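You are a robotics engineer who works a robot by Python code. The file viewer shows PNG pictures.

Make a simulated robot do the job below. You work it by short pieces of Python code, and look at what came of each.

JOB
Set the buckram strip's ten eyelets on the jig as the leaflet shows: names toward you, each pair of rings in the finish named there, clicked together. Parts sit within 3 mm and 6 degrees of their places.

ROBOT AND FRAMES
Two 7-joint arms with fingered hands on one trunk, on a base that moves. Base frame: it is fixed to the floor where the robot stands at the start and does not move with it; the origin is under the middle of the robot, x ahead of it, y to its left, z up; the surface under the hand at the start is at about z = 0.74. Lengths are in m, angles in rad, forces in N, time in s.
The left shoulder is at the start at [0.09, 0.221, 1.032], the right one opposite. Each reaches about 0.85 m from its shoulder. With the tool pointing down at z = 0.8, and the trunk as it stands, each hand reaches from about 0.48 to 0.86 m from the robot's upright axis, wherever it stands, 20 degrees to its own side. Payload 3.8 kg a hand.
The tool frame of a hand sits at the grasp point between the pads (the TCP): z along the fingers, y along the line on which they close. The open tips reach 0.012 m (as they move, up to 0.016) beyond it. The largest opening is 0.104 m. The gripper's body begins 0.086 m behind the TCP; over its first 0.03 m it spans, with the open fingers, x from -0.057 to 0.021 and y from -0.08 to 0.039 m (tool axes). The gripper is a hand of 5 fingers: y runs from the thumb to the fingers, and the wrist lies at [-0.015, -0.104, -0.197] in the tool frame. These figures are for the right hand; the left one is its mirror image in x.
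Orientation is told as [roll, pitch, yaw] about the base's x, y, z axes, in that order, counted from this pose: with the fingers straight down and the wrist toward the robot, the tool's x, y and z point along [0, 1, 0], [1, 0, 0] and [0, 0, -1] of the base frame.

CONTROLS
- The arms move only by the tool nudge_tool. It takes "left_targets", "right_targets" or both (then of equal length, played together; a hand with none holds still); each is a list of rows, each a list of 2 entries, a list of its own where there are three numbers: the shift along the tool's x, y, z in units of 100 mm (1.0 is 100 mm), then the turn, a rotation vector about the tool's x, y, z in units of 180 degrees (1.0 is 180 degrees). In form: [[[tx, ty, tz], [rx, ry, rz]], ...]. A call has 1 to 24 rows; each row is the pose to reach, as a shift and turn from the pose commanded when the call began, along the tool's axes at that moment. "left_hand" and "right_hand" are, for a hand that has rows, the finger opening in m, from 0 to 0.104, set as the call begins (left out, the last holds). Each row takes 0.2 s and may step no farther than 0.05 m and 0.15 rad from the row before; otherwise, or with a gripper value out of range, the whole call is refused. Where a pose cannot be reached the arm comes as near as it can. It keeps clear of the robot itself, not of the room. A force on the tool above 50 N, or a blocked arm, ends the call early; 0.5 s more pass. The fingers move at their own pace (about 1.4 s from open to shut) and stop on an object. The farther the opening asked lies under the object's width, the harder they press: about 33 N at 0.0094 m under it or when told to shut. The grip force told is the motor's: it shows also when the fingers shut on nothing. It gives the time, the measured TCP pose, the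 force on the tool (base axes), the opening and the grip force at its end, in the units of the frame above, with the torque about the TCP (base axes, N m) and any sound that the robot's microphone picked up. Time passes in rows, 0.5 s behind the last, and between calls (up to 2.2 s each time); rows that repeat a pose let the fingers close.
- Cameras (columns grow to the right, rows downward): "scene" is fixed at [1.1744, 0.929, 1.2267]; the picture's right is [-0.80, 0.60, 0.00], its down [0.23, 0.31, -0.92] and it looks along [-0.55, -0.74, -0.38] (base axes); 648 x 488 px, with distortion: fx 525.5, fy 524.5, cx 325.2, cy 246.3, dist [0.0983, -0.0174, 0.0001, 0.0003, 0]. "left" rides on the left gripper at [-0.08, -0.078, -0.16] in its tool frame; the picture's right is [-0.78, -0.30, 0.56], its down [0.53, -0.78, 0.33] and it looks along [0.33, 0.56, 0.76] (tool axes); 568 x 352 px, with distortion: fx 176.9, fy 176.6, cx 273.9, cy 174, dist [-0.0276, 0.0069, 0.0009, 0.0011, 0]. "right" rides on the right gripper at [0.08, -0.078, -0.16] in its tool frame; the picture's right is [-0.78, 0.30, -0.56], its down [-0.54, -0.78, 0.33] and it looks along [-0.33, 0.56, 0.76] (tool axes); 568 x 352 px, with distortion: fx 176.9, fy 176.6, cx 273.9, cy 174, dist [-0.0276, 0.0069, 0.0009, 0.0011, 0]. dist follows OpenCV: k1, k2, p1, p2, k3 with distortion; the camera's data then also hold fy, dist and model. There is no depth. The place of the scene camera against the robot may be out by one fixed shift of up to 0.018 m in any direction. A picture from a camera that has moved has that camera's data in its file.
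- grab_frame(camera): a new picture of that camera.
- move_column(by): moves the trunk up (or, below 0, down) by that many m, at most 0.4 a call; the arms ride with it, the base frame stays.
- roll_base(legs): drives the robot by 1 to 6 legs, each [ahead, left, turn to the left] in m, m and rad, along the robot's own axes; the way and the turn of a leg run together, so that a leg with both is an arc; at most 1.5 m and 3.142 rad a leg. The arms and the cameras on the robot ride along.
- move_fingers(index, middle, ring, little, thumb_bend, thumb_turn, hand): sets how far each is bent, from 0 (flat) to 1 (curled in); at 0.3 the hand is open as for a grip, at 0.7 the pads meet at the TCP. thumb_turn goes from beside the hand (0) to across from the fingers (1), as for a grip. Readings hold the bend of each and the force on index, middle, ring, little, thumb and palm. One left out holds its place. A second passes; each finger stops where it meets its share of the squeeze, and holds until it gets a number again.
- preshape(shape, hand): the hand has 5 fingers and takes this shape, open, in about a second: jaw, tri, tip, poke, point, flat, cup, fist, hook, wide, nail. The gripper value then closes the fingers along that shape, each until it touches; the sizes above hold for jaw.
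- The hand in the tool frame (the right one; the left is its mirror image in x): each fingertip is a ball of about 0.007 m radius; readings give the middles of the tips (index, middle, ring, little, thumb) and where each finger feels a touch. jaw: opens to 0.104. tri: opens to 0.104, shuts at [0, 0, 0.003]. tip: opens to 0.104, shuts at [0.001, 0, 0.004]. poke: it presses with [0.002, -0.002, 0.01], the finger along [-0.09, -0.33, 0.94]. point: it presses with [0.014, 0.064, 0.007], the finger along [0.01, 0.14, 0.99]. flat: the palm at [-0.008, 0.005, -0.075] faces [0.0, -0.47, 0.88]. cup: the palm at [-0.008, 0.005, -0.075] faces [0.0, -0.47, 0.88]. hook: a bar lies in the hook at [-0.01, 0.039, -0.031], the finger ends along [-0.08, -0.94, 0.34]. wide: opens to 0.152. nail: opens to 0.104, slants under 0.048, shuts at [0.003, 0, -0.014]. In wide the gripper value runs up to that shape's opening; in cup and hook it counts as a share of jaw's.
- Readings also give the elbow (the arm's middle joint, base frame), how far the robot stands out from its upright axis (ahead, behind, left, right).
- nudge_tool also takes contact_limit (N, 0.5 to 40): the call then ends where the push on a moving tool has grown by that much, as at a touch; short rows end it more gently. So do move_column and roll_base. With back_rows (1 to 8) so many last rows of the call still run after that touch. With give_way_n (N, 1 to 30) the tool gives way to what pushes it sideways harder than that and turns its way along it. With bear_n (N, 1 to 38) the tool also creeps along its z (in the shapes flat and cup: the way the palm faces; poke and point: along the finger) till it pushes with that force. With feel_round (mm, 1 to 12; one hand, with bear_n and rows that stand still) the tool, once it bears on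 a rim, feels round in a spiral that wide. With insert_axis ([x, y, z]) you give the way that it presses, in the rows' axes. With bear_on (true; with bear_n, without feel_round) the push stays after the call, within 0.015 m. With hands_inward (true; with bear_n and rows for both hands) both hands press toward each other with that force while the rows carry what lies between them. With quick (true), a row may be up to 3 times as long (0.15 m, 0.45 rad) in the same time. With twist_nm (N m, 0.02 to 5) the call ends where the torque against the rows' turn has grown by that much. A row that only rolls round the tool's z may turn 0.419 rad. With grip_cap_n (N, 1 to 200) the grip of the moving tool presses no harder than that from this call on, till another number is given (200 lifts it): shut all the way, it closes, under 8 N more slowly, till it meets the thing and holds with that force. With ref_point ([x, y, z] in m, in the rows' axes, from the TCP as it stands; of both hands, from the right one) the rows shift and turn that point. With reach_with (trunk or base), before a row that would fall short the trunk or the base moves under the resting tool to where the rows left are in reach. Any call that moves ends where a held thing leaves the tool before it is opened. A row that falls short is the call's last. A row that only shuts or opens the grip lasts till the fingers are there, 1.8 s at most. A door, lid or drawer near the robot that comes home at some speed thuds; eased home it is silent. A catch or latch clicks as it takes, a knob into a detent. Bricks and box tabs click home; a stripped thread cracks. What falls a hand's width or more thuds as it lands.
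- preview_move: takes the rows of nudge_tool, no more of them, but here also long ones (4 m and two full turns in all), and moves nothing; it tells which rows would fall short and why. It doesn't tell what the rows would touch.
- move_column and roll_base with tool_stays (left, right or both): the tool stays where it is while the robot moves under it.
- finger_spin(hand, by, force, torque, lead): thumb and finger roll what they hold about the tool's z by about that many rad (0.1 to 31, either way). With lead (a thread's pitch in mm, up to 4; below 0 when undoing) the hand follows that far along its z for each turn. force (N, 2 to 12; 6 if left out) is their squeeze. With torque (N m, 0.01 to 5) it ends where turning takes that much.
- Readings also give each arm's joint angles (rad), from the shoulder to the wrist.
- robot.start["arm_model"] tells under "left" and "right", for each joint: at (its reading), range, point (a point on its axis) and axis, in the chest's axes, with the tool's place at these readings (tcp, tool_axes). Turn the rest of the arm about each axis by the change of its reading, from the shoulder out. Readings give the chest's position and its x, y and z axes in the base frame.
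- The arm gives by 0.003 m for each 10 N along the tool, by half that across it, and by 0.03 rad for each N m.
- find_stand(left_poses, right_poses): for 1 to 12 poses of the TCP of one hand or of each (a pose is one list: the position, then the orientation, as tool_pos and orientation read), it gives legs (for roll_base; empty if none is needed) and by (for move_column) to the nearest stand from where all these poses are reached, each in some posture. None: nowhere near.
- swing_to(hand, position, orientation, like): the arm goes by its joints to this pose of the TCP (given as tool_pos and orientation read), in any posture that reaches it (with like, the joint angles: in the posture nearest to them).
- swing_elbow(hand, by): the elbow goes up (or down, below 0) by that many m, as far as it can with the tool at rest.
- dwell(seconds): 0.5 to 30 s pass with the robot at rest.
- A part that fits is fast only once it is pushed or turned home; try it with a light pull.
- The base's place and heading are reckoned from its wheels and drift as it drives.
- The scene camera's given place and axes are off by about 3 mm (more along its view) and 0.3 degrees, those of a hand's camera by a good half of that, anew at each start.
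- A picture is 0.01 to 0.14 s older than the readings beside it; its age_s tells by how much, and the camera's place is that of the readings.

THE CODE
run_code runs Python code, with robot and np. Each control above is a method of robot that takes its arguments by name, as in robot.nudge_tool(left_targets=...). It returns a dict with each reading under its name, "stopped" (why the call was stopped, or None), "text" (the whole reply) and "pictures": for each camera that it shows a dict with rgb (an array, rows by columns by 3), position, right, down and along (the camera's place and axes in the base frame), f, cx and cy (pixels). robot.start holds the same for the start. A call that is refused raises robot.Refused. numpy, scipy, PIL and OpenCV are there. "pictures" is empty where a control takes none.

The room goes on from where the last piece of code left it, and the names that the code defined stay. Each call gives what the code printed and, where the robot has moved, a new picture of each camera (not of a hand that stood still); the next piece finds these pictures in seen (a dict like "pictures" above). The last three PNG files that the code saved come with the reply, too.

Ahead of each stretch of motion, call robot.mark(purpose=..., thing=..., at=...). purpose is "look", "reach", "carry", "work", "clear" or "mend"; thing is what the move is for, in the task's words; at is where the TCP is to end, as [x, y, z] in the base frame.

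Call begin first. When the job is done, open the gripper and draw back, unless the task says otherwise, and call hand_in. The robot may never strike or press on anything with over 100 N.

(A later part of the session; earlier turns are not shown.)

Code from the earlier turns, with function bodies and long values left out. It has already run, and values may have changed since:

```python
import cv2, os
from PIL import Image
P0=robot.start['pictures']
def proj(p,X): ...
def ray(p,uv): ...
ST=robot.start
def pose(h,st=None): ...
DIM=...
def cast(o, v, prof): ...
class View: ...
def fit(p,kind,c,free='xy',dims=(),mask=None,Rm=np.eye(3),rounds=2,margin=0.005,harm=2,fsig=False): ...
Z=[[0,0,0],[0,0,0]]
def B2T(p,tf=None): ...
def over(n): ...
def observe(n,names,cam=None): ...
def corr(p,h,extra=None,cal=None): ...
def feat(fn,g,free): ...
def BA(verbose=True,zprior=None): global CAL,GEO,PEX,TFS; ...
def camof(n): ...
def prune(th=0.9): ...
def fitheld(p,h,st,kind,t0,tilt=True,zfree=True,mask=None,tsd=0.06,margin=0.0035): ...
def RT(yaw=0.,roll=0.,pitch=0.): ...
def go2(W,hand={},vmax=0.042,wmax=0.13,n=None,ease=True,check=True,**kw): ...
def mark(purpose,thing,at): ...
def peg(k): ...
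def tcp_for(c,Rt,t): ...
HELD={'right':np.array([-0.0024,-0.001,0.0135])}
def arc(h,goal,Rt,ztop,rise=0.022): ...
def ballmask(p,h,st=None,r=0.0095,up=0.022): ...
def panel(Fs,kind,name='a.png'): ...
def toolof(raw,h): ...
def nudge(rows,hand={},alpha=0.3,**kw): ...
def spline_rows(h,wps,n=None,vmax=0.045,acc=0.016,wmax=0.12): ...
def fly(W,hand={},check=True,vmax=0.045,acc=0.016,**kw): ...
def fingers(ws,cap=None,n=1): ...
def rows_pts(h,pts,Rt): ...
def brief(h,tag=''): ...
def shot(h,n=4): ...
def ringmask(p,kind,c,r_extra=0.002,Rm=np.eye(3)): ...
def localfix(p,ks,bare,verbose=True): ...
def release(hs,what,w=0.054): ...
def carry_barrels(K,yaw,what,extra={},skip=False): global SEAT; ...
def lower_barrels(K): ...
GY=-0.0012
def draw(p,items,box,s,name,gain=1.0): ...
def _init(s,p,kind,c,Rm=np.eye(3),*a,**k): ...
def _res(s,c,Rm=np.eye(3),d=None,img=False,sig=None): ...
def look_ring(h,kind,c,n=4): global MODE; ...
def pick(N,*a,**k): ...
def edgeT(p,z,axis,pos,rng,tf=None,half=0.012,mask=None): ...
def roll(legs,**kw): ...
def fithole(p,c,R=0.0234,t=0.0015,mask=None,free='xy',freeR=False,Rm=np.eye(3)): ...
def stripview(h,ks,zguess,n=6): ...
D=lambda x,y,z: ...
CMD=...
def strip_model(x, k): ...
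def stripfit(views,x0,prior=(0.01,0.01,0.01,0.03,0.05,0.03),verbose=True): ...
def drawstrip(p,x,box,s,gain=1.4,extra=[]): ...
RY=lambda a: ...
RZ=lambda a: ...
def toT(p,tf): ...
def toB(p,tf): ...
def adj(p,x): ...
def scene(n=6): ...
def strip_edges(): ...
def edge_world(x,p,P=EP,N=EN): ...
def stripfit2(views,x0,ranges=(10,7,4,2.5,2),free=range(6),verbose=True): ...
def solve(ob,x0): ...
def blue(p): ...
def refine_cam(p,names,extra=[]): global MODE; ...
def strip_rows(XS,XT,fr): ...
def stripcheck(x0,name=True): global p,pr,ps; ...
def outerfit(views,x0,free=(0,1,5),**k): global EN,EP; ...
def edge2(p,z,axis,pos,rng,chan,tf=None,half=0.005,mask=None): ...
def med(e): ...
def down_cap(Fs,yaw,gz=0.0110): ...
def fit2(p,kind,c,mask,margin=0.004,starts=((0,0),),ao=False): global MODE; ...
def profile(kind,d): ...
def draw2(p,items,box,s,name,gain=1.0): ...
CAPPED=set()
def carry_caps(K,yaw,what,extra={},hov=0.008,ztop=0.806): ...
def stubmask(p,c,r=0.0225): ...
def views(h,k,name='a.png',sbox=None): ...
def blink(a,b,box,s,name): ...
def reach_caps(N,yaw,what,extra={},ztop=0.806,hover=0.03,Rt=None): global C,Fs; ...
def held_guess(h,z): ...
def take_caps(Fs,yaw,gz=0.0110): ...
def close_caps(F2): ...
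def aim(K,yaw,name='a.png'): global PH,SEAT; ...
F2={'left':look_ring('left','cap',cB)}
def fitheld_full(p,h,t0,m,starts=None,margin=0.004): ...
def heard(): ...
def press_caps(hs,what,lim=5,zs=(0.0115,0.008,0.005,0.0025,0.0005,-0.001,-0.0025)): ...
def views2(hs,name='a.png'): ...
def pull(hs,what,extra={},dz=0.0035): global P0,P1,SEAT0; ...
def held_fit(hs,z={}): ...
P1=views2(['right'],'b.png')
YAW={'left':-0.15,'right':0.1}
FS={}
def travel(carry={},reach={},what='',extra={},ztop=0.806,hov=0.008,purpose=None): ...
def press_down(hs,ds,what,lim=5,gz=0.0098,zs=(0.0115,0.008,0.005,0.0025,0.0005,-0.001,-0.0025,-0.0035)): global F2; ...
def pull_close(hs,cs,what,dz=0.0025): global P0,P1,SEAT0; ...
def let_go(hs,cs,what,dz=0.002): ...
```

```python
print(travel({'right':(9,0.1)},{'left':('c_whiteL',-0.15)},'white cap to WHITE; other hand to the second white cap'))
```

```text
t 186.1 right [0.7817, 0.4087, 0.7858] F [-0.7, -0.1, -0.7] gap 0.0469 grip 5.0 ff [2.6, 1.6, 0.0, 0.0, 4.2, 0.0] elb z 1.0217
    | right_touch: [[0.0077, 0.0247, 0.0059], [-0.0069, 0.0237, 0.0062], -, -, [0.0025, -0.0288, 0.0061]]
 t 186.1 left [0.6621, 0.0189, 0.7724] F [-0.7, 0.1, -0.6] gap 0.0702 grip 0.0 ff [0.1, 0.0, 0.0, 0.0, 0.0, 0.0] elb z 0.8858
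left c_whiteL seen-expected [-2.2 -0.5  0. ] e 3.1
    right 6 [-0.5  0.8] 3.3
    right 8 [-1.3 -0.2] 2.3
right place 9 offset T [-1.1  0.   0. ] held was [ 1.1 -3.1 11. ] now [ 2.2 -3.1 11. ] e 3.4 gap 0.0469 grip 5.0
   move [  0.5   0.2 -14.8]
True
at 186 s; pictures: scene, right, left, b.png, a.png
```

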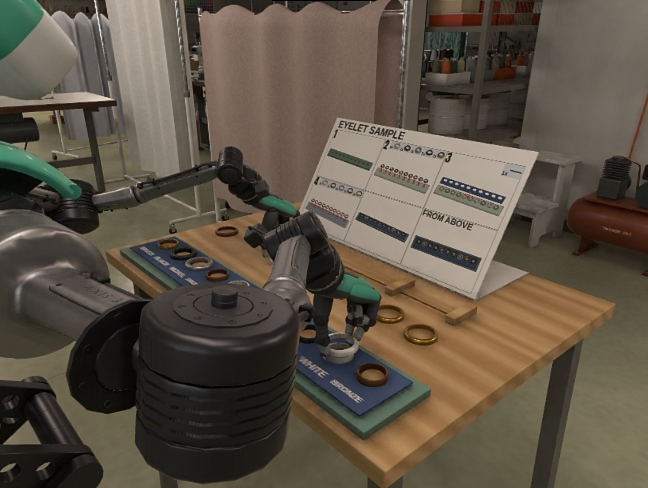

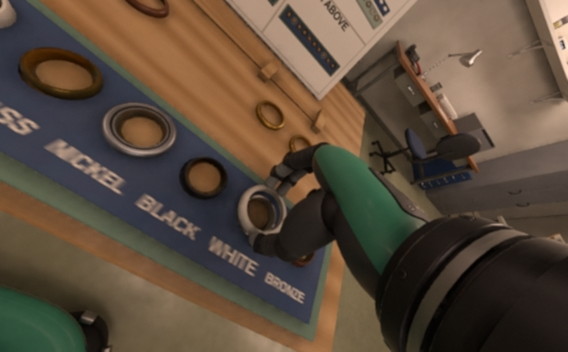

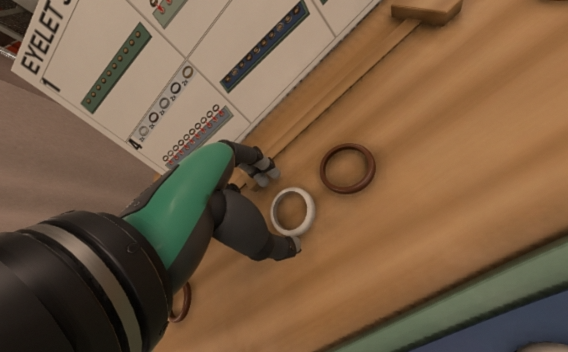

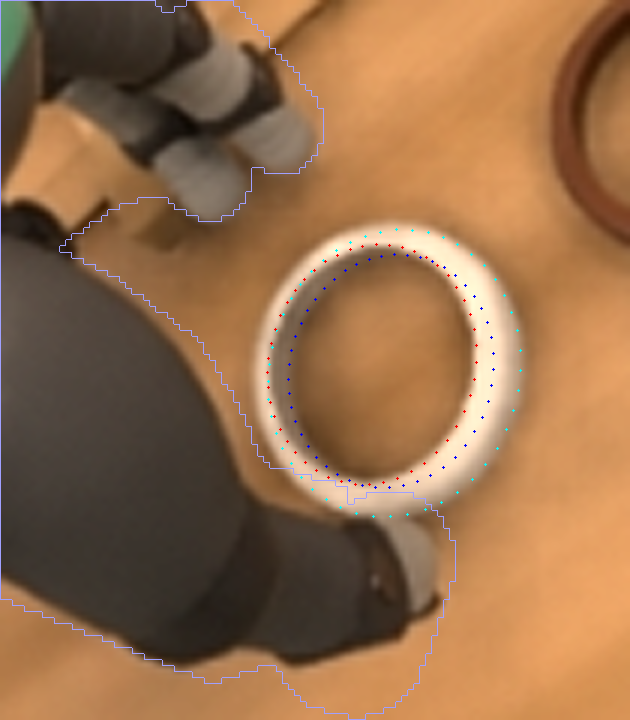

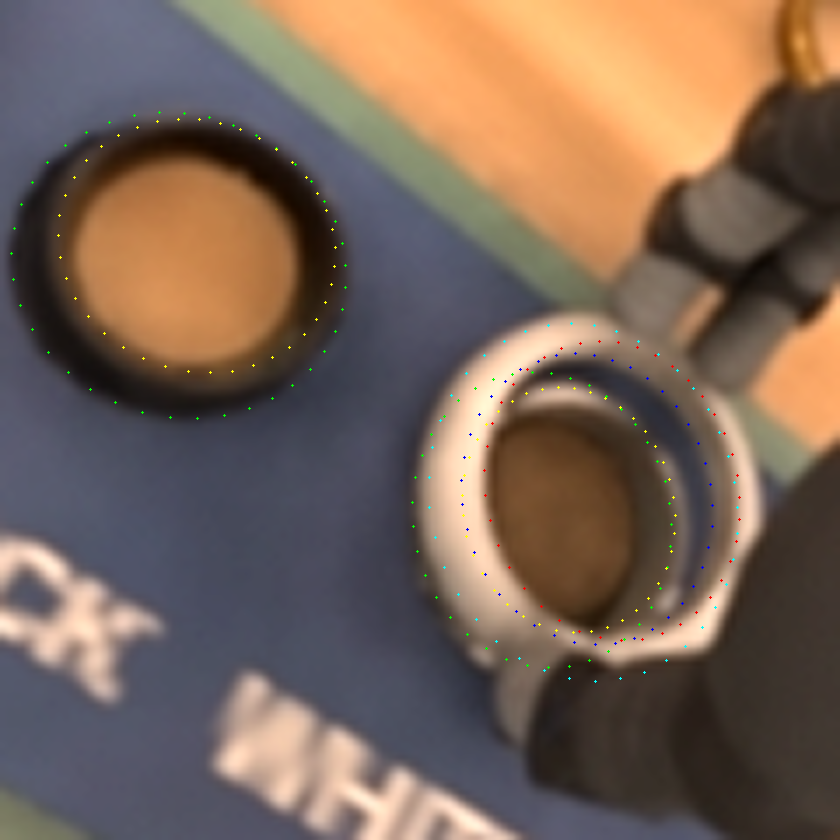

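```python
ok=press_down(['right'],['left'],'white cap: press till it clicks'); print(ok,heard())
if ok and 'snap' in ''.join(heard()): pull_close(['right'],['left'],'white cap: light pull to check the click')
```

```text
STOP: stopped in row 5 (right hand): the force on the tool changed by as much as was asked; the commanded pose now lies on the row's line, as far along as the tool got
 t 187.6 right [0.7811, 0.4082, 0.7786] F [-0.5, 0.2, 2.1] gap 0.0477 grip 5.2 ff [2.7, 1.9, 0.1, 0.0, 5.2, 0.1] elb z 1.0237
    | right_touch: [[0.0081, 0.0245, 0.006], [-0.0069, 0.0244, 0.006], -, -, [0.0005, -0.0285, 0.0044]]
    | stopped in row 5 (right hand): the force on the tool changed by as much as was asked; the commanded pose now lies on the row's line, as far along as the tool got
   off seat [-0.9 -0.7  6.1] torque [0.01, -0.05, 0.04]
left at grip height [-0.4 -1.1 15.7] e 3.1 F [-0.1, -0.1, -0.3] [0.0, 0.0, 0.1, 0.1, 0.0, 0.1] 0.7564 None
True []
at 188 s; pictures: scene, right, left, b.png, a.png
```

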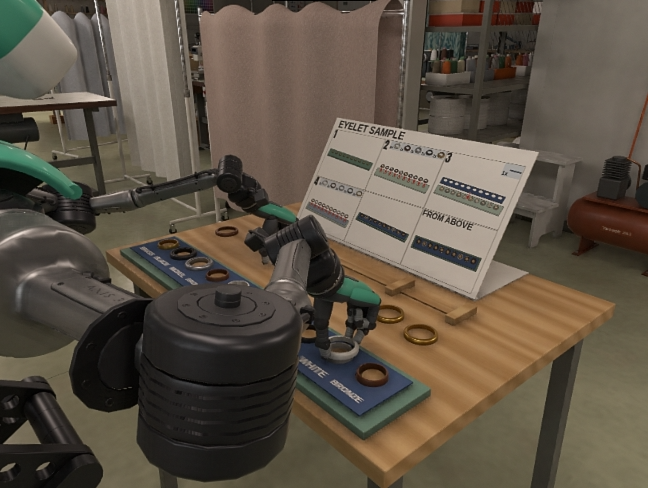

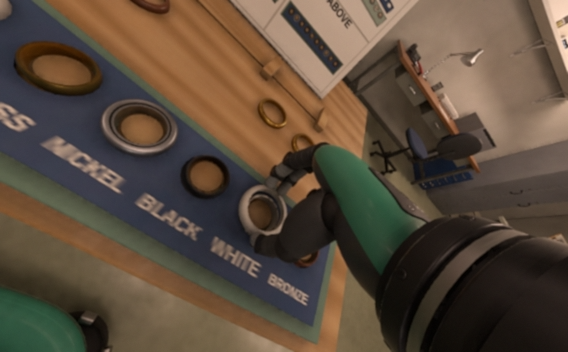

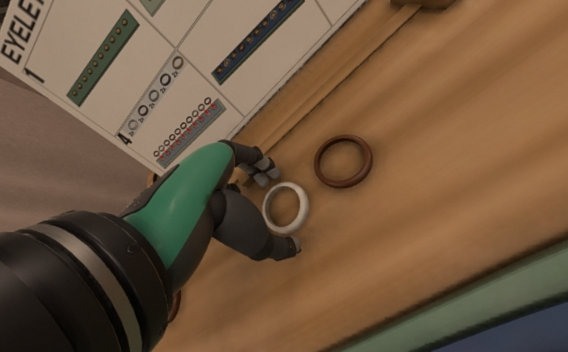

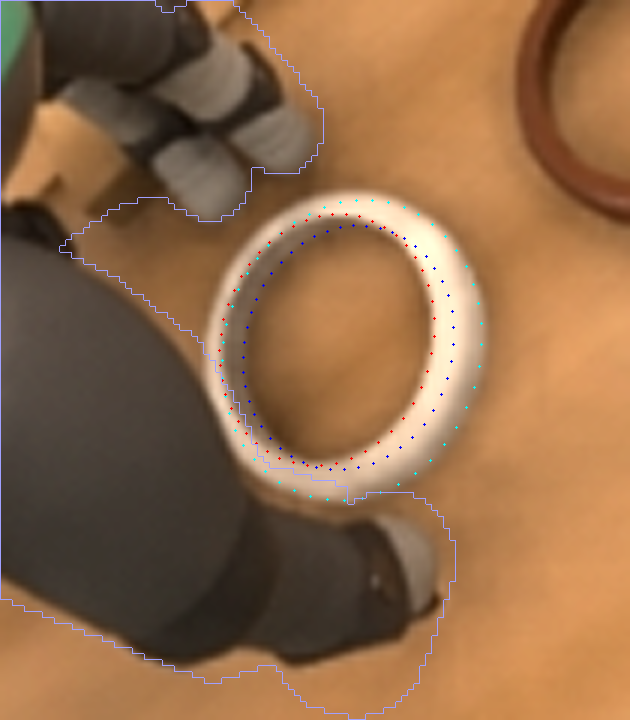

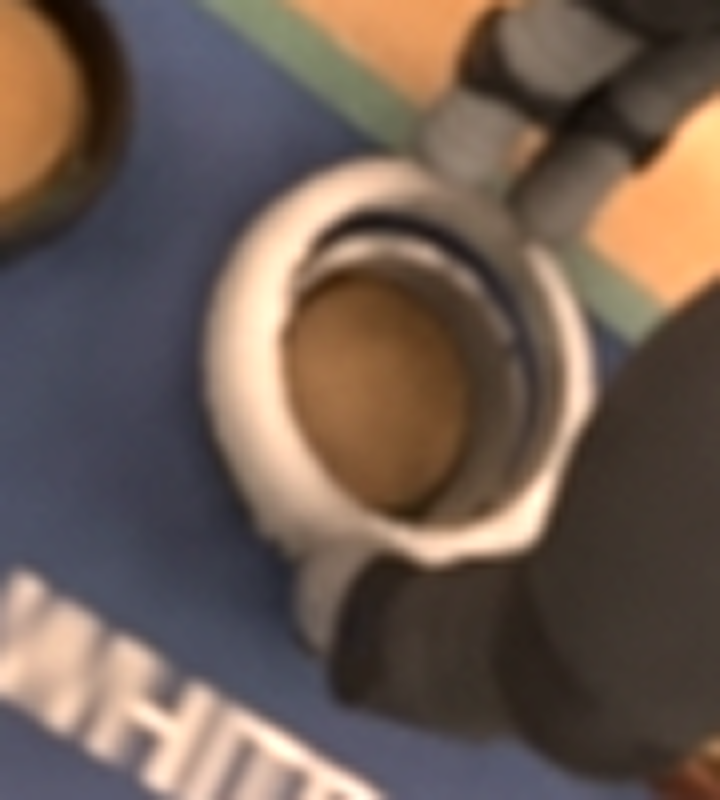

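```python
p=shot('right',6); p0,R_=p['tool']; s=scene(8)
G=fitheld_full(p,'right',HELD['right'],p['m']|stubmask(p,peg(9)+D(-0.002,0,0)))
for c_,x in G['all']: print(round(c_),(x[:3]*1000).round(1),x[3:].round(3))
print('cap T',B2T(G['c']).round(4))
ims=[]
for dx,dy in ((0,0),(-0.002,0),(-0.004,0)):
    ims.append(draw2(p,[('stub',peg(9)+D(dx,dy,0))]+([('cap',G['c'],G['Rm'])] if dx==0 else []),(228,175,298,245),9,None,1.5))
Image.fromarray(np.hstack(ims)).save('a.png')
a=draw2(s,[],(305,315,395,395),10,None,1.5); b=draw2(s,[('cap',G['c'],G['Rm']),('stub',peg(9)),('stub',peg(10))],(305,315,395,395),10,None,1.5)
Image.fromarray(np.hstack([a,b])).save('b.png')
for k in (6,8):
    F=fit(p,'stub',peg(k),mask=p['m'],margin=0.003,rounds=3); print(k,((B2T(F['c'])-B2T(peg(k)))*1000).round(1))
F=fit(p,'cap',peg(7)+[0,0,0.0065],mask=p['m']|stubmask(p,peg(7)),margin=0.003,rounds=3); print(7,((B2T(F['c'])-B2T(peg(7)))*1000).round(1))
F=fit(s,'stub',peg(10),margin=0.003,rounds=3); print('scene 10',((B2T(F['c'])-B2T(peg(10)))*1000).round(1))
```

```text
9877 [ 1.8 -3.2 10.6] [-0.007  0.003]
10447 [ 2.  -3.4 10.5] [-0.075 -0.001]
10522 [ 1.2 -3.  11.5] [-0.027 -0.029]
16053 [ 2.2 -3.  10.9] [0.02  0.055]
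19141 [ 1.9 -3.3 10.7] [0.097 0.001]
cap T [ 0.0003 -0.2512  0.7684]
6 [-0.9 -0.7  0. ]
8 [-1.9 -0.2  0. ]
7 [0.3 0.  6.5]
scene 10 [0.  0.6 0. ]
at 188 s; pictures: a.png, b.png
```

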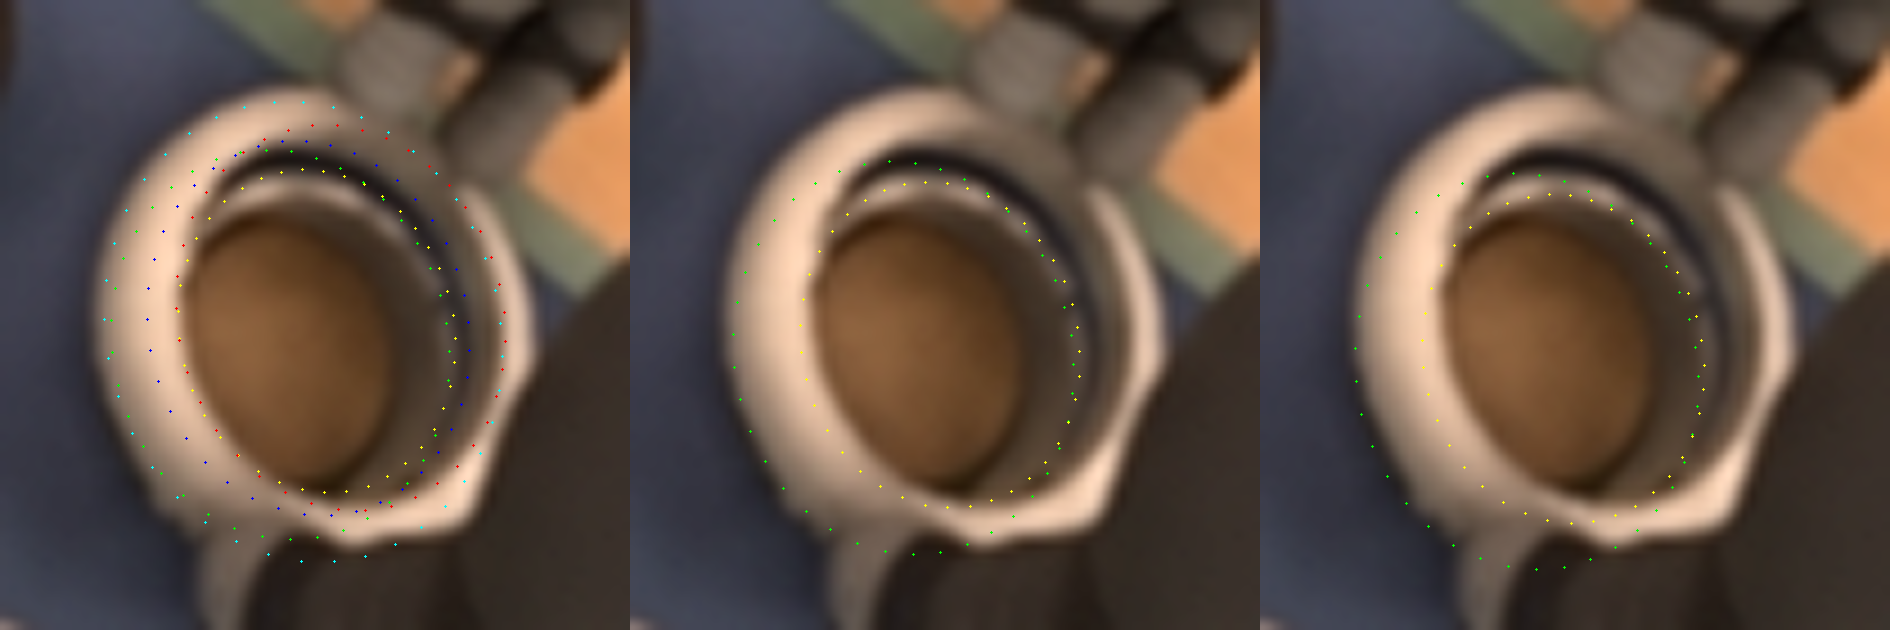

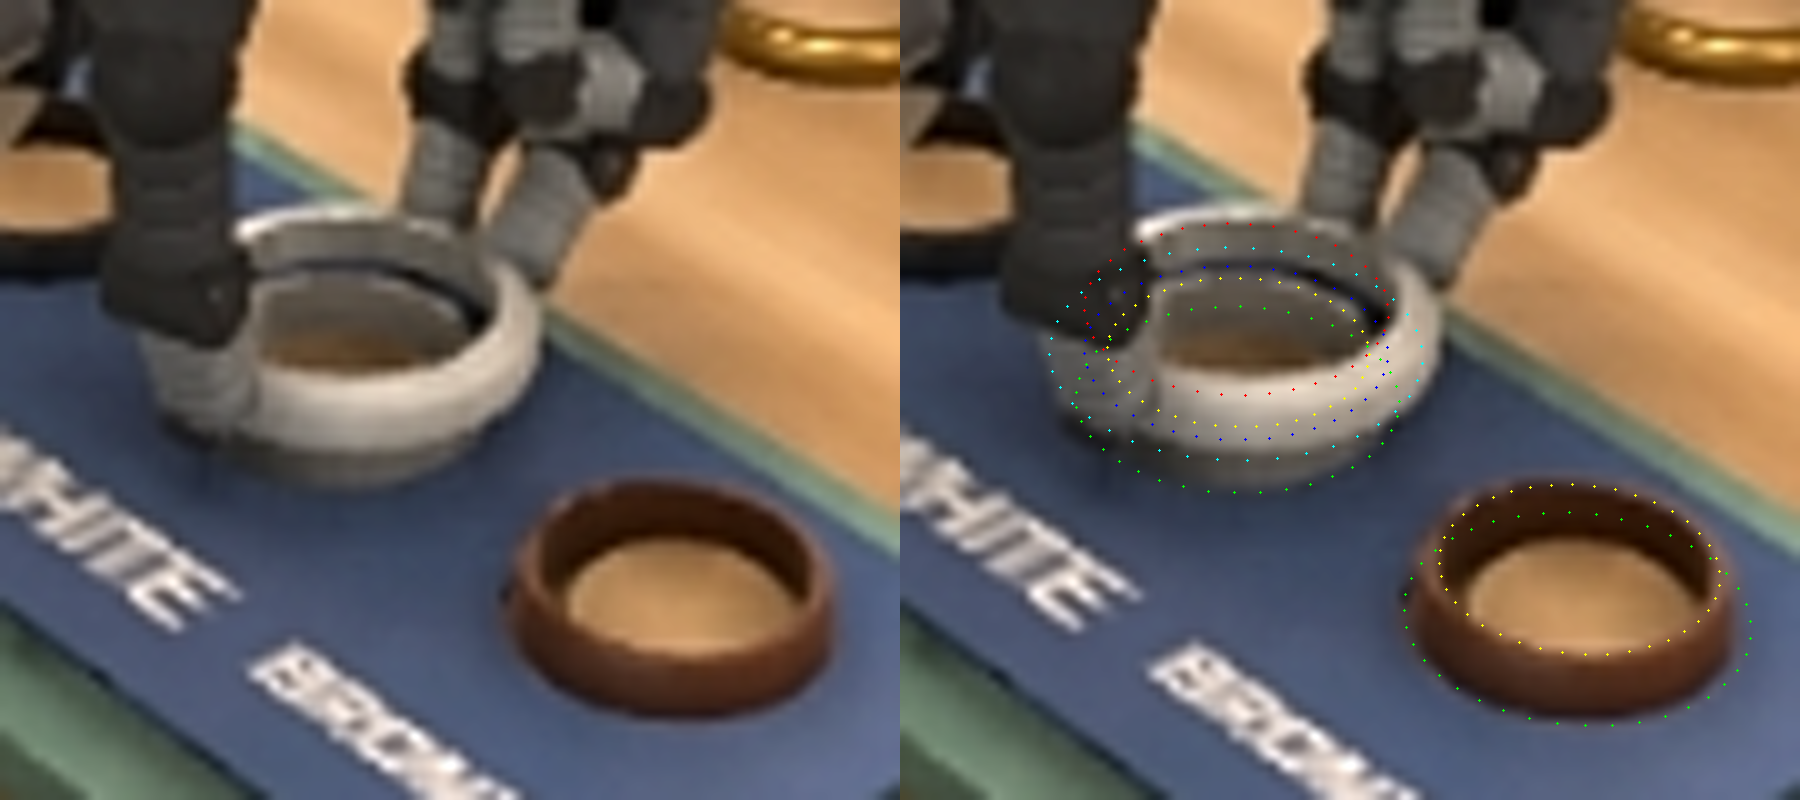

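```python
c0=CMD['right'][0].copy(); S=c0+D(-0.0026,-0.0007,0); S[2]=SEAT['right'][0][2]; SEAT['right']=(S,SEAT['right'][1])
FS['left']=F2['left']
TGl=tcp_for(FS['left']['c'],RT(YAW['left']),[0,GY,0])+(CMD['left'][0]-FS['left']['p']['tool'][0])*[1,1,0]+[0,0,0.0098]
dz0=c0[2]-S[2]
zs=(dz0+0.001,dz0-0.001,0.0025,0.0005,-0.001,-0.0025,-0.0035)
mark('work','white cap: centre on the barrel and press till it clicks',S)
nudge({'right':rows_pts('right',[S+[0,0,z] for z in zs],SEAT['right'][1]),'left':rows_pts('left',[TGl+[0,0,z] for z in (0.003,0.001,0,0,0,0,0)],RT(YAW['left']))},contact_limit=5)
brief('right'); print('off seat',((pose('right')[0]-S)*1000).round(1)); brief('left')
F2={'left':look_ring('left','cap',FS['left']['c'])}; print((F2['left']['t']*1000).round(1))
views2(['right'])
if 'snap' in ''.join(heard()) and F2['left']['t'][2]<0.012: pull_close(['right'],['left'],'white cap: light pull to check the click')
```

```text
STOP: stopped in row 7 (right hand): the force on the tool changed by as much as was asked; the commanded pose now lies on the row's line, as far along as the tool got
 t 189.7 right [0.7832, 0.409, 0.7718] F [0.3, 1.9, 2.0] gap 0.0477 grip 5.0 ff [2.8, 2.0, 0.0, 0.0, 4.6, 0.1] elb z 1.0228
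    | right_touch: [[0.0084, 0.0256, 0.0058], [-0.0071, 0.0236, 0.0064], -, -, [0.0003, -0.0303, 0.0059]]
    | heard: snap
    | stopped in row 7 (right hand): the force on the tool changed by as much as was asked; the commanded pose now lies on the row's line, as far along as the tool got
off seat [-0.4 -0.2 -0.7]
 t 189.7 left [0.6622, 0.0172, 0.7521] F [0.6, 0.4, 1.1] gap 0.063 grip 2.7 ff [0.5, 0.0, 0.1, 0.0, 0.5, 0.0] elb z 0.88
    | left_touch: [[-0.011, 0.0405, 0.0121], -, -, -, [-0.0034, -0.0418, 0.0122]]
    | heard: snap
    | stopped in row 7 (right hand): the force on the tool changed by as much as was asked; the commanded pose now lies on the row's line, as far along as the tool got
[-0.7 -1.3 11.1]
 t 190.6 right [0.7824, 0.4097, 0.7745] F [-0.6, -0.1, -1.0] gap 0.0472 grip 5.1 ff [2.4, 1.5, 0.0, 0.1, 3.8, 0.1] elb z 1.0228
    | right_touch: [[0.0077, 0.0237, 0.0054], [-0.0069, 0.0239, 0.0055], -, -, [0.0011, -0.0295, 0.0064]]
   rose [-0.5  0.7  2.4]
 t 190.6 left [0.6622, 0.017, 0.752] F [0.0, -0.4, 1.4] gap 0.0506 grip 5.4 ff [1.8, 2.3, 0.0, 0.0, 2.9, 0.0] elb z 0.88
    | left_touch: [[-0.0085, 0.0304, 0.0077], [0.0076, 0.028, 0.0058], -, -, [-0.0009, -0.027, 0.0061]]
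at 191 s; pictures: scene, right, left, a.png, c.png
```

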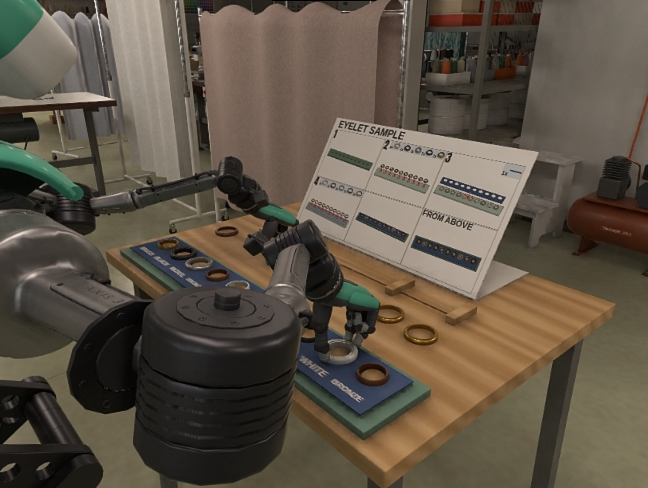

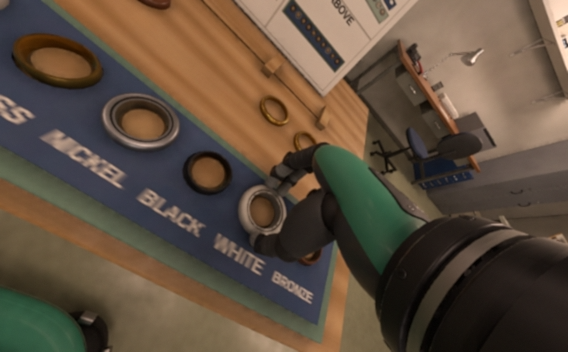

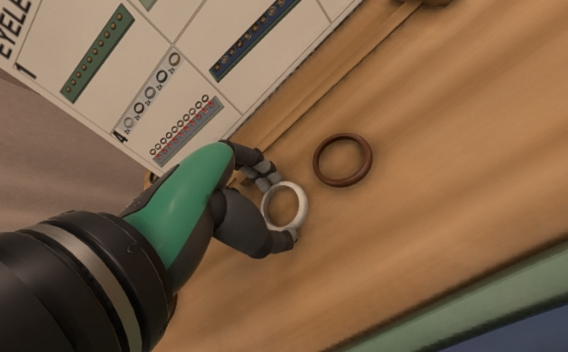

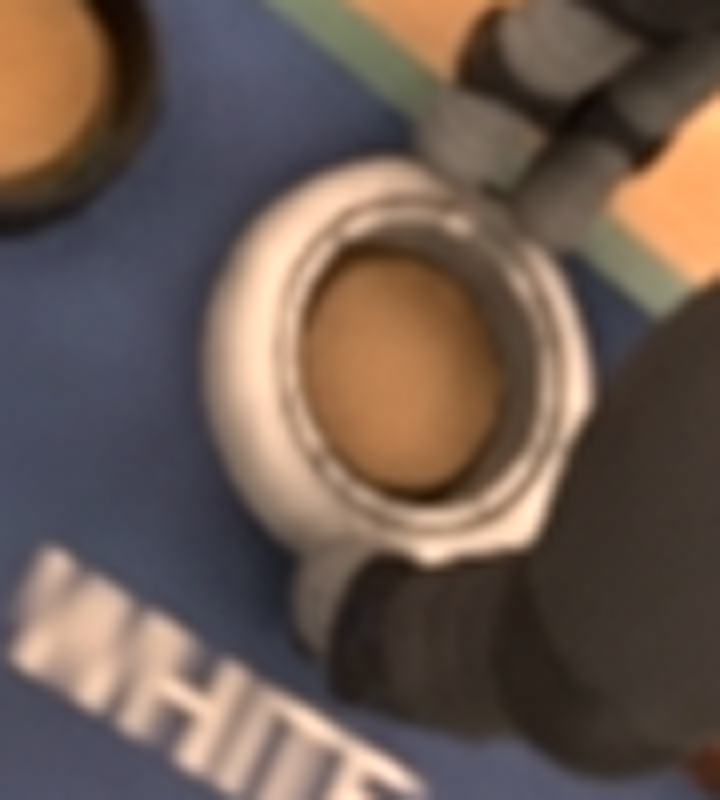

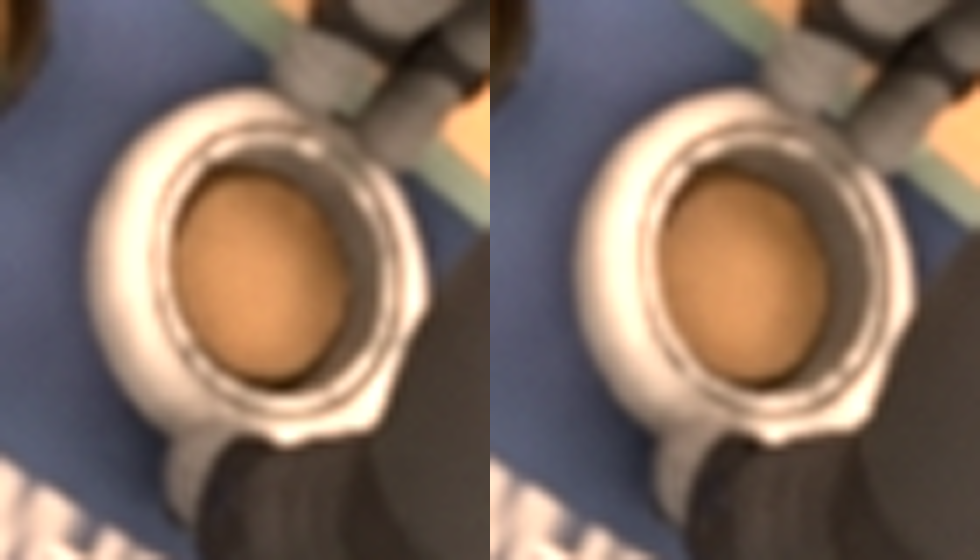

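```python
def annulus(p,c,Rm=np.eye(3),dil=1):
    H,W=p['rgb'].shape[:2]; u=proj(p,c[None])[0]; x0,y0=int(u[0])-45,int(u[1])-45
    g=np.stack(np.meshgrid(np.arange(x0,x0+90),np.arange(y0,y0+90)),-1).reshape(-1,2).astype(float)
    idx,_=cast(Rm.T@(np.array(p['position'])-c),ray(p,g)@Rm,profile('cap',DIM['cap']))
    m=np.zeros((H,W),np.uint8); m[y0:y0+90,x0:x0+90]=(idx>=0).reshape(90,90)
    return cv2.dilate(m,cv2.getStructuringElement(cv2.MORPH_ELLIPSE,(2*dil+1,2*dil+1)))>0
def through(p,k,cc,d):
    m=p['m']|annulus(p,cc,dil=1); V=View(p,'stub',peg(k)+d,mask=m,margin=0.003,harm=1); res=[]
    for dx in np.arange(-0.004,0.0041,0.001):
        for dy in np.arange(-0.003,0.0031,0.001):
            r=V.res(peg(k)+D(dx,dy,0)); res.append((np.sum(np.sqrt(1+(r/6)**2)),dx,dy))
    res.sort(); w=np.array([np.exp(-(q[0]-res[0][0])/(0.01*res[0][0])) for q in res[:8]]); e=np.average([q[1:] for q in res[:8]],0,w)
    print('   through the cap:',(e*1000).round(1),[(round(q[0]),round(q[1]*1e3),round(q[2]*1e3)) for q in res[:4]]); return D(e[0],e[1],0)
def aim(K,yaw,name='a.png'):
    global SEAT,PH
    SEAT={}; PH={}; ims=[]; good=True
    for h,k in K.items():
        p=shot(h,6); PH[h]=p; p0,R_=p['tool']; ds=[]; its=[]
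        m=p['m']|ringmask(p,'cap',p0+R_@HELD[h],0.003)
        for j in range(1,11):
            if j==k or abs(j-k)>2: continue
            kind,c=('cap',peg(j)+[0,0,0.0062]) if j in CAPPED else ('stub',peg(j)); mm=m|stubmask(p,peg(j),0.021) if kind=='cap' else m
            V=View(p,kind,c,mask=m,margin=0.003)
            if not V.ok or V.frac<0.9: continue
            F=fit(p,kind,c,mask=mm,margin=0.003,rounds=3); dd=F['c']-c; its.append((kind,F['c']))
            print('   ',h,j,kind,((B2T(F['c'])-B2T(c))*1000).round(1)[:2],round(F['e'],1))
            if np.linalg.norm(dd)<0.005: ds.append((dd,1/abs(j-k)))
        d=np.average([q[0] for q in ds],0,[q[1] for q in ds]) if ds else np.zeros(3)
        G=fitheld(p,h,p['st'],'cap',HELD[h],False,False,mask=p['m']|stubmask(p,peg(k)+d),margin=0.003)
        d2=through(p,k,G['c'],d)
        print(h,'place',k,'neighbours T',((B2T(d)-B2T(0*d))*1000).round(1),'held was',(HELD[h]*1000).round(1),'now',(G['t']*1000).round(1),'e',round(G['e'],1),'gap',ST[h+'_finger_gap'],'grip',ST[h+'_finger_force'])
        good&=np.linalg.norm(d)<0.004 and ST[h+'_finger_force']>3.5 and np.linalg.norm(G['t']-HELD[h])<0.003
        t_=(2*G['t']+HELD[h])/3; HELD[h]=t_; dm=0.4*d+0.6*d2
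        c=peg(k)+dm; c[2]=0.7615
        SEAT[h]=(tcp_for(c,RT(yaw[h]),t_)+(CMD[h][0]-p0)*[1,1,0],RT(yaw[h]))
        print('   move T',((B2T(SEAT[h][0])-B2T(CMD[h][0]))*1000).round(1))
        box=(250,172,325,250) if h=='left' else (223,172,298,250)
        ims+=[draw2(p,[],box,9,None,1.7),draw2(p,[('cap',G['c']),('stub',peg(k)+dm)],box,9,None,1.7)]
    Image.fromarray(np.hstack(ims) if len(ims)==2 else np.vstack([np.hstack(ims[:2]),np.hstack(ims[2:])])).save(name); return good
let_go(['right'],['left'],'white eyelet'); CAPPED.add(9)
assert ST['left_finger_force']>3.5 and 0.046<ST['left_finger_gap']<0.051
print(travel({'left':(5,-0.15)},{'right':('c_brassR',0.1)},'white cap to WHITE; other hand to a brass cap'))
```

```text
t 191.5 right [0.783, 0.4096, 0.7732] F [-0.6, 0.4, -1.3] gap 0.0602 grip 0.1 ff [0.0, 0.0, 0.0, 0.1, 0.0, 0.1] elb z 1.0228
 t 191.5 left [0.662, 0.0171, 0.7524] F [0.7, -0.9, 2.2] gap 0.0487 grip 4.9 ff [2.0, 2.3, 0.0, 0.0, 4.3, 0.1] elb z 0.882
    | left_touch: [[-0.0083, 0.0284, 0.0055], [0.0069, 0.0269, 0.0067], -, -, [-0.0009, -0.0271, 0.0061]]
left guess [ 0.1 -0.7 11. ] held [-1.  -2.3 11.3] e 3.6 tips [[-0.009, 0.0329, 0.0046], [0.0095, 0.0319, 0.0036]] [0.0, -0.0319, 0.0033]
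 t 194.3 left [0.8213, 0.1229, 0.7868] F [-0.1, 0.1, 0.4] gap 0.0487 grip 4.5 ff [1.8, 1.8, 0.0, 0.0, 3.8, 0.1] elb z 0.854
    | left_touch: [[-0.0073, 0.0265, 0.0061], [0.0064, 0.0273, 0.0066], -, -, [-0.0009, -0.0272, 0.0064]]
 t 194.3 right [0.6207, 0.4172, 0.7722] F [0.2, 0.6, 0.3] gap 0.0697 grip 0.0 ff [0.1, 0.0, 0.1, 0.1, 0.0, 0.1] elb z 1.0118
right c_brassR seen-expected [0.5 0.7 0. ] e 5.9
    left 3 cap [0.  0.5] 9.0
    left 6 stub [-1.5  1.6] 2.8
    left 7 cap [-0.1  1.5] 9.7
   through the cap: [-0.  1.] [(3444, 0, 1), (3563, -1, 0), (3590, -1, 1), (3628, 0, 2)]
left place 5 neighbours T [-0.8  1.3  0. ] held was [-1.  -2.3 11.3] now [-1.6 -3.  11.3] e 5.5 gap 0.0487 grip 4.5
   move T [  0.5   2.1 -15. ]
True
at 194 s; pictures: scene, right, left, b.png, a.png
```

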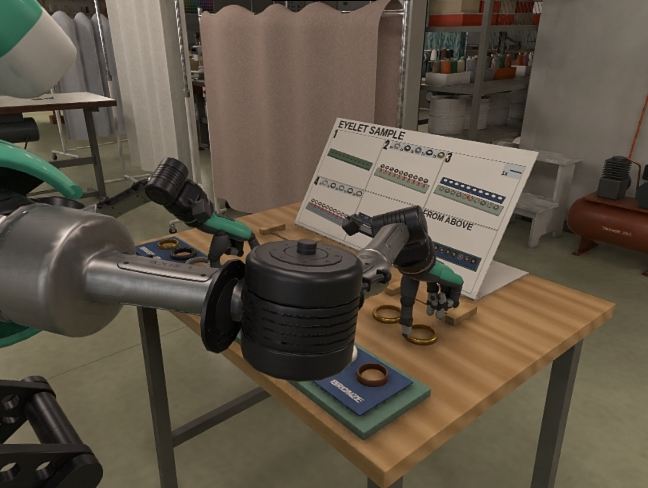

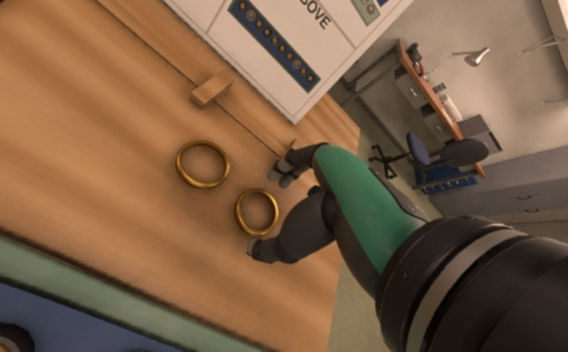

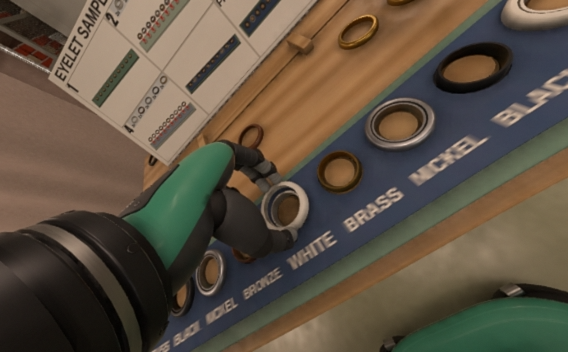

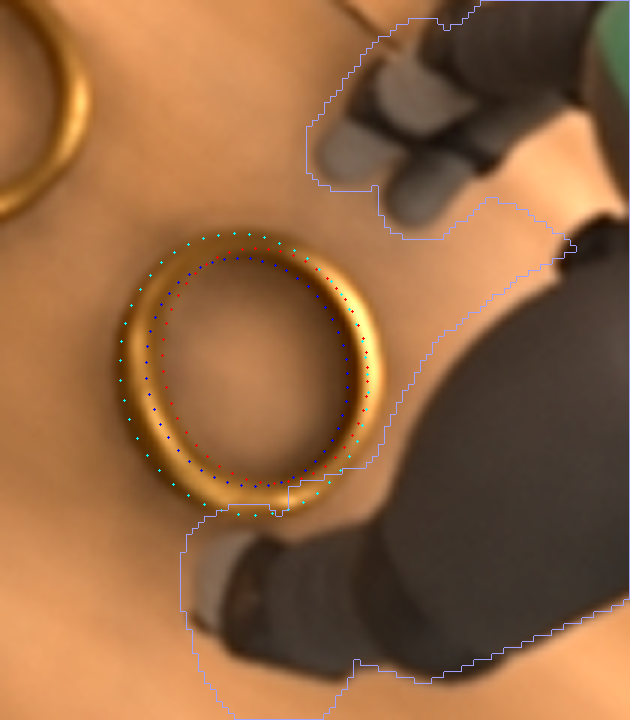

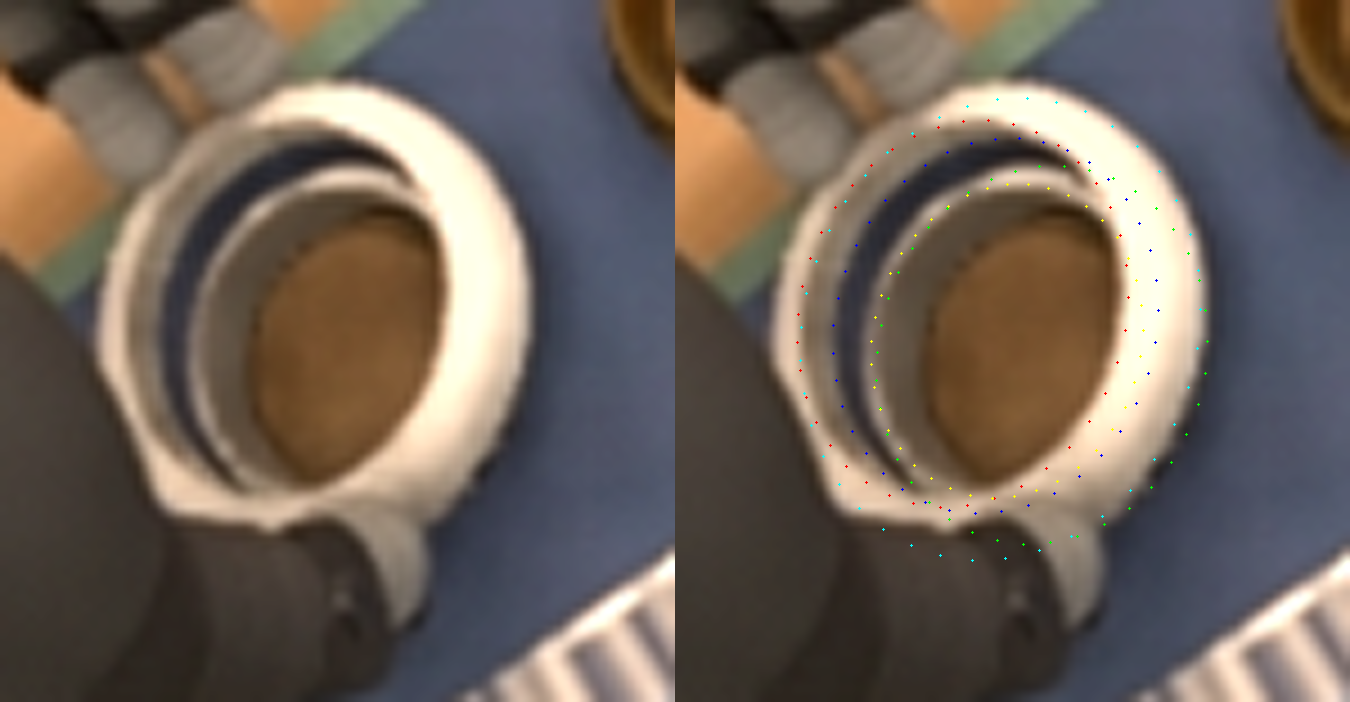

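```python
SEAT['left']=(SEAT['left'][0]+D(-0.0005,-0.0003,0),SEAT['left'][1])
ok=press_down(['left'],['right'],'white cap: press till it clicks'); print(ok,heard())
if ok and 'snap' in ''.join(heard()) and F2['right']['t'][2]<0.012: pull_close(['left'],['right'],'white cap: light pull to check the click')
```

```text
STOP: stopped in row 8 (left hand): the force on the tool changed by as much as was asked; the commanded pose now lies on the row's line, as far along as the tool got
 t 196.6 left [0.8215, 0.1205, 0.773] F [0.0, 0.3, 2.1] gap 0.0492 grip 4.8 ff [2.1, 2.2, 0.0, 0.0, 4.5, 0.0] elb z 0.8512
    | left_touch: [[-0.008, 0.0265, 0.0055], [0.008, 0.0263, 0.0063], -, -, [-0.0015, -0.0269, 0.0052]]
    | heard: snap
    | stopped in row 8 (left hand): the force on the tool changed by as much as was asked; the commanded pose now lies on the row's line, as far along as the tool got
   off seat [0.5 0.1 0.2] torque [-0.02, -0.01, 0.01]
right at grip height [ 0.5 -3.  11. ] e 4.5 F [0.1, -0.1, 1.2] [0.0, 1.1, 0.0, 0.0, 0.0, 0.0] 0.7521 [None, [-0.0132, 0.041, 0.0115], None, None, None]
True ['heard: snap']
 t 197.4 left [0.8207, 0.1208, 0.7732] F [0.6, -0.3, -0.5] gap 0.0489 grip 4.8 ff [1.7, 1.7, 0.0, 0.0, 3.4, 0.0] elb z 0.8488
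    | left_touch: [[-0.0079, 0.0269, 0.0071], [0.0069, 0.0259, 0.0067], -, -, [-0.0014, -0.027, 0.0052]]
   rose [-0.8  0.1  0.9]
 t 197.4 right [0.6185, 0.4163, 0.7524] F [0.0, -0.3, 1.5] gap 0.0562 grip 0.1 ff [0.0, 1.5, 0.0, 0.1, 0.0, 0.0] elb z 1.0044
    | right_touch: [-, [-0.0127, 0.0331, 0.0114], -, -, -]
at 197 s; pictures: scene, right, left, b.png, a.png, c.png
```

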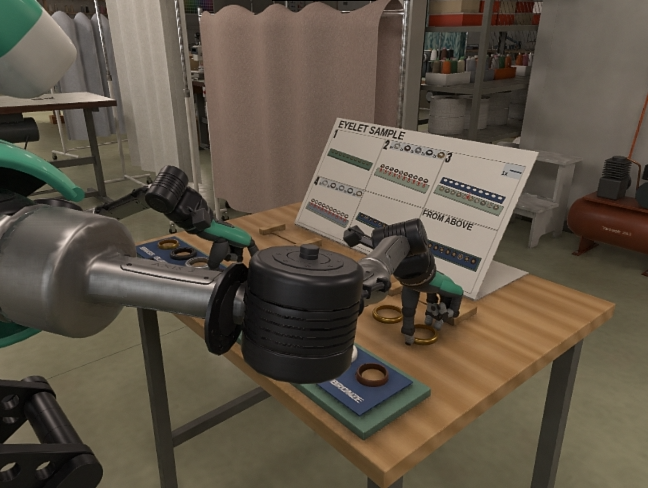

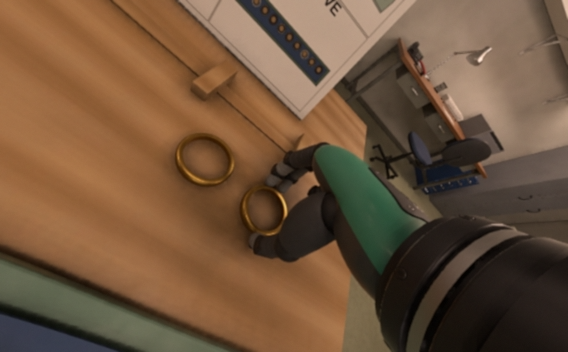

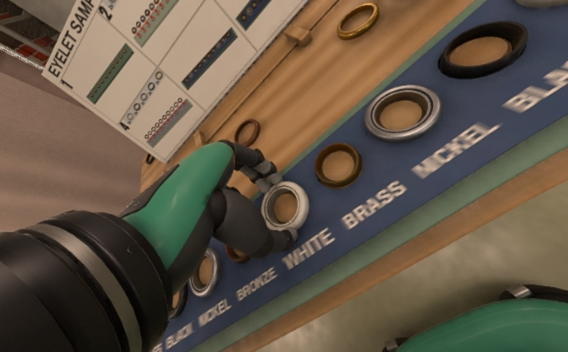

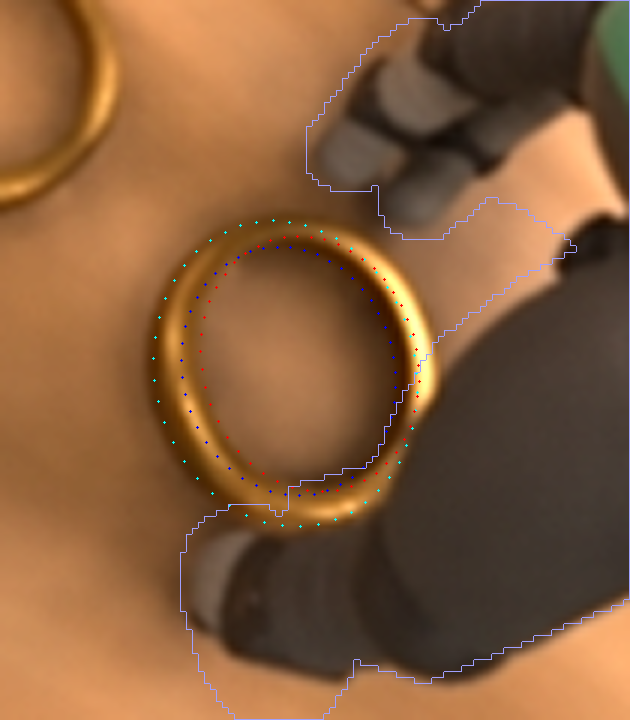

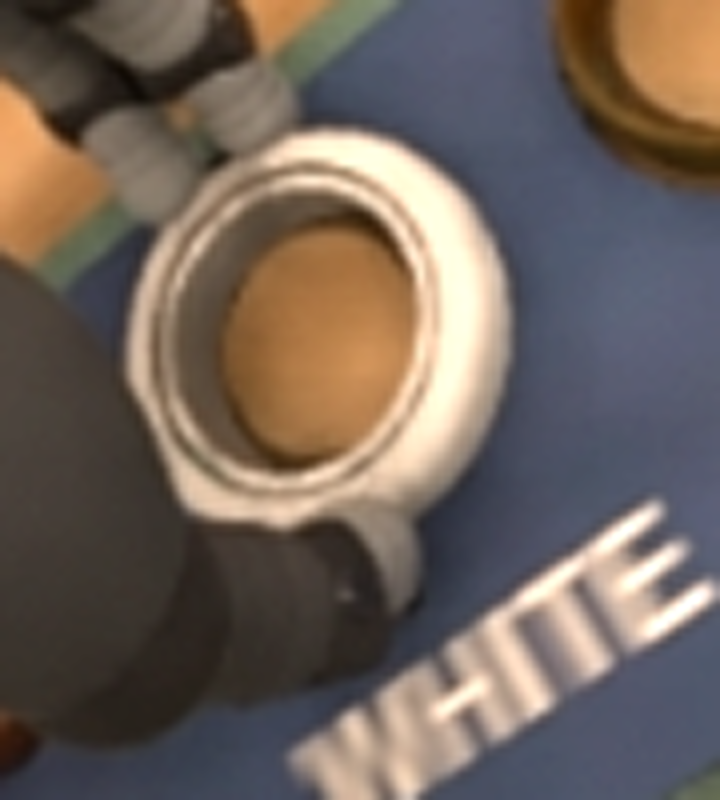

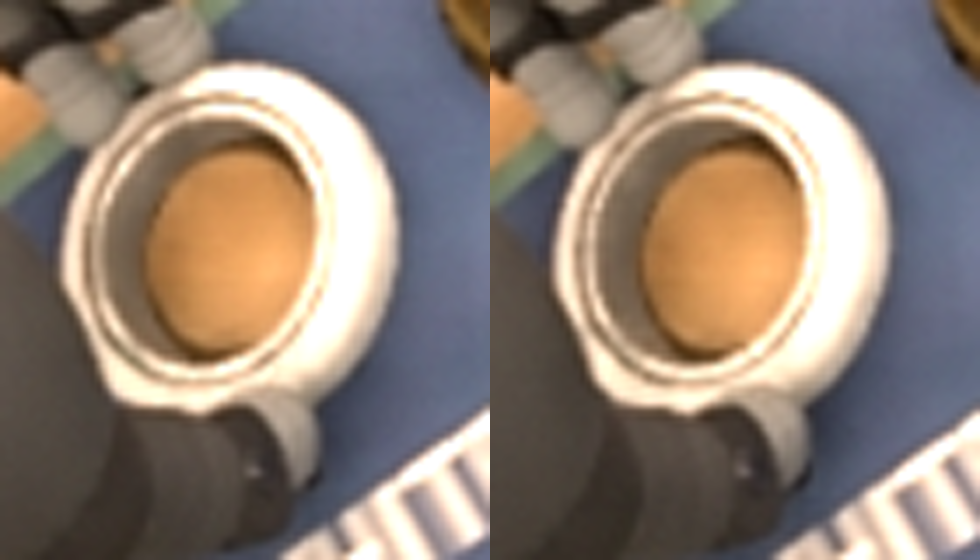

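```python
let_go(['left'],['right'],'white eyelet',dz=0.001); CAPPED.add(5)
assert ST['right_finger_force']>3.5 and 0.046<ST['right_finger_gap']<0.051
print(travel({'right':(6,0.15)},{'left':('c_bronzeL',-0.05)},'brass cap to BRASS; other hand to a bronze cap'))
```

```text
t 198.4 left [0.8205, 0.1208, 0.7732] F [0.2, -0.1, 0.2] gap 0.06 grip 0.1 ff [0.1, 0.0, 0.0, 0.0, 0.0, 0.1] elb z 0.8488
 t 198.4 right [0.6189, 0.4164, 0.7522] F [-0.1, -0.3, 2.4] gap 0.0488 grip 5.0 ff [2.3, 2.7, 0.1, 0.0, 4.0, 0.0] elb z 1.0044
    | right_touch: [[0.0077, 0.0248, 0.0063], [-0.0091, 0.0258, 0.0078], -, -, [0.0018, -0.0306, 0.005]]
right guess [-0.2 -4.  11. ] held [ 0.1 -3.3 11.1] e 4.3 tips [[0.0084, 0.0298, 0.0042], [-0.0093, 0.0289, 0.004]] [-0.0003, -0.0353, 0.0033]
 t 201.8 right [0.8089, 0.1938, 0.7866] F [-0.5, -0.1, 0.3] gap 0.0478 grip 5.1 ff [2.5, 1.7, 0.0, 0.0, 4.2, 0.1] elb z 1.0076
    | right_touch: [[0.0084, 0.0245, 0.0065], [-0.0064, 0.0244, 0.0062], -, -, [0.0014, -0.029, 0.0064]]
 t 201.8 left [0.6933, -0.2199, 0.7721] F [0.1, 0.7, -0.3] gap 0.0687 grip 0.1 ff [0.1, 0.1, 0.1, 0.0, 0.0, 0.1] elb z 0.9085
left c_bronzeL seen-expected [-1.1 -0.4  0. ] e 4.3
    right 4 stub [0. 0.] 2.2
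    right 5 cap [ 0.8 -0.3] 5.4
    right 8 stub [-3.  -1.1] 2.6
   through the cap: [-1.2 -1.2] [(3246, -1, -1), (3255, -1, -2), (3264, 0, -1), (3266, -1, 0)]
right place 6 neighbours T [-0.3 -0.4  0. ] held was [ 0.1 -3.3 11.1] now [ 2.  -2.6 11.1] e 3.9 gap 0.0478 grip 5.1
   move T [ -1.7  -1.4 -14.9]
True
at 202 s; pictures: scene, right, left, b.png, a.png
```

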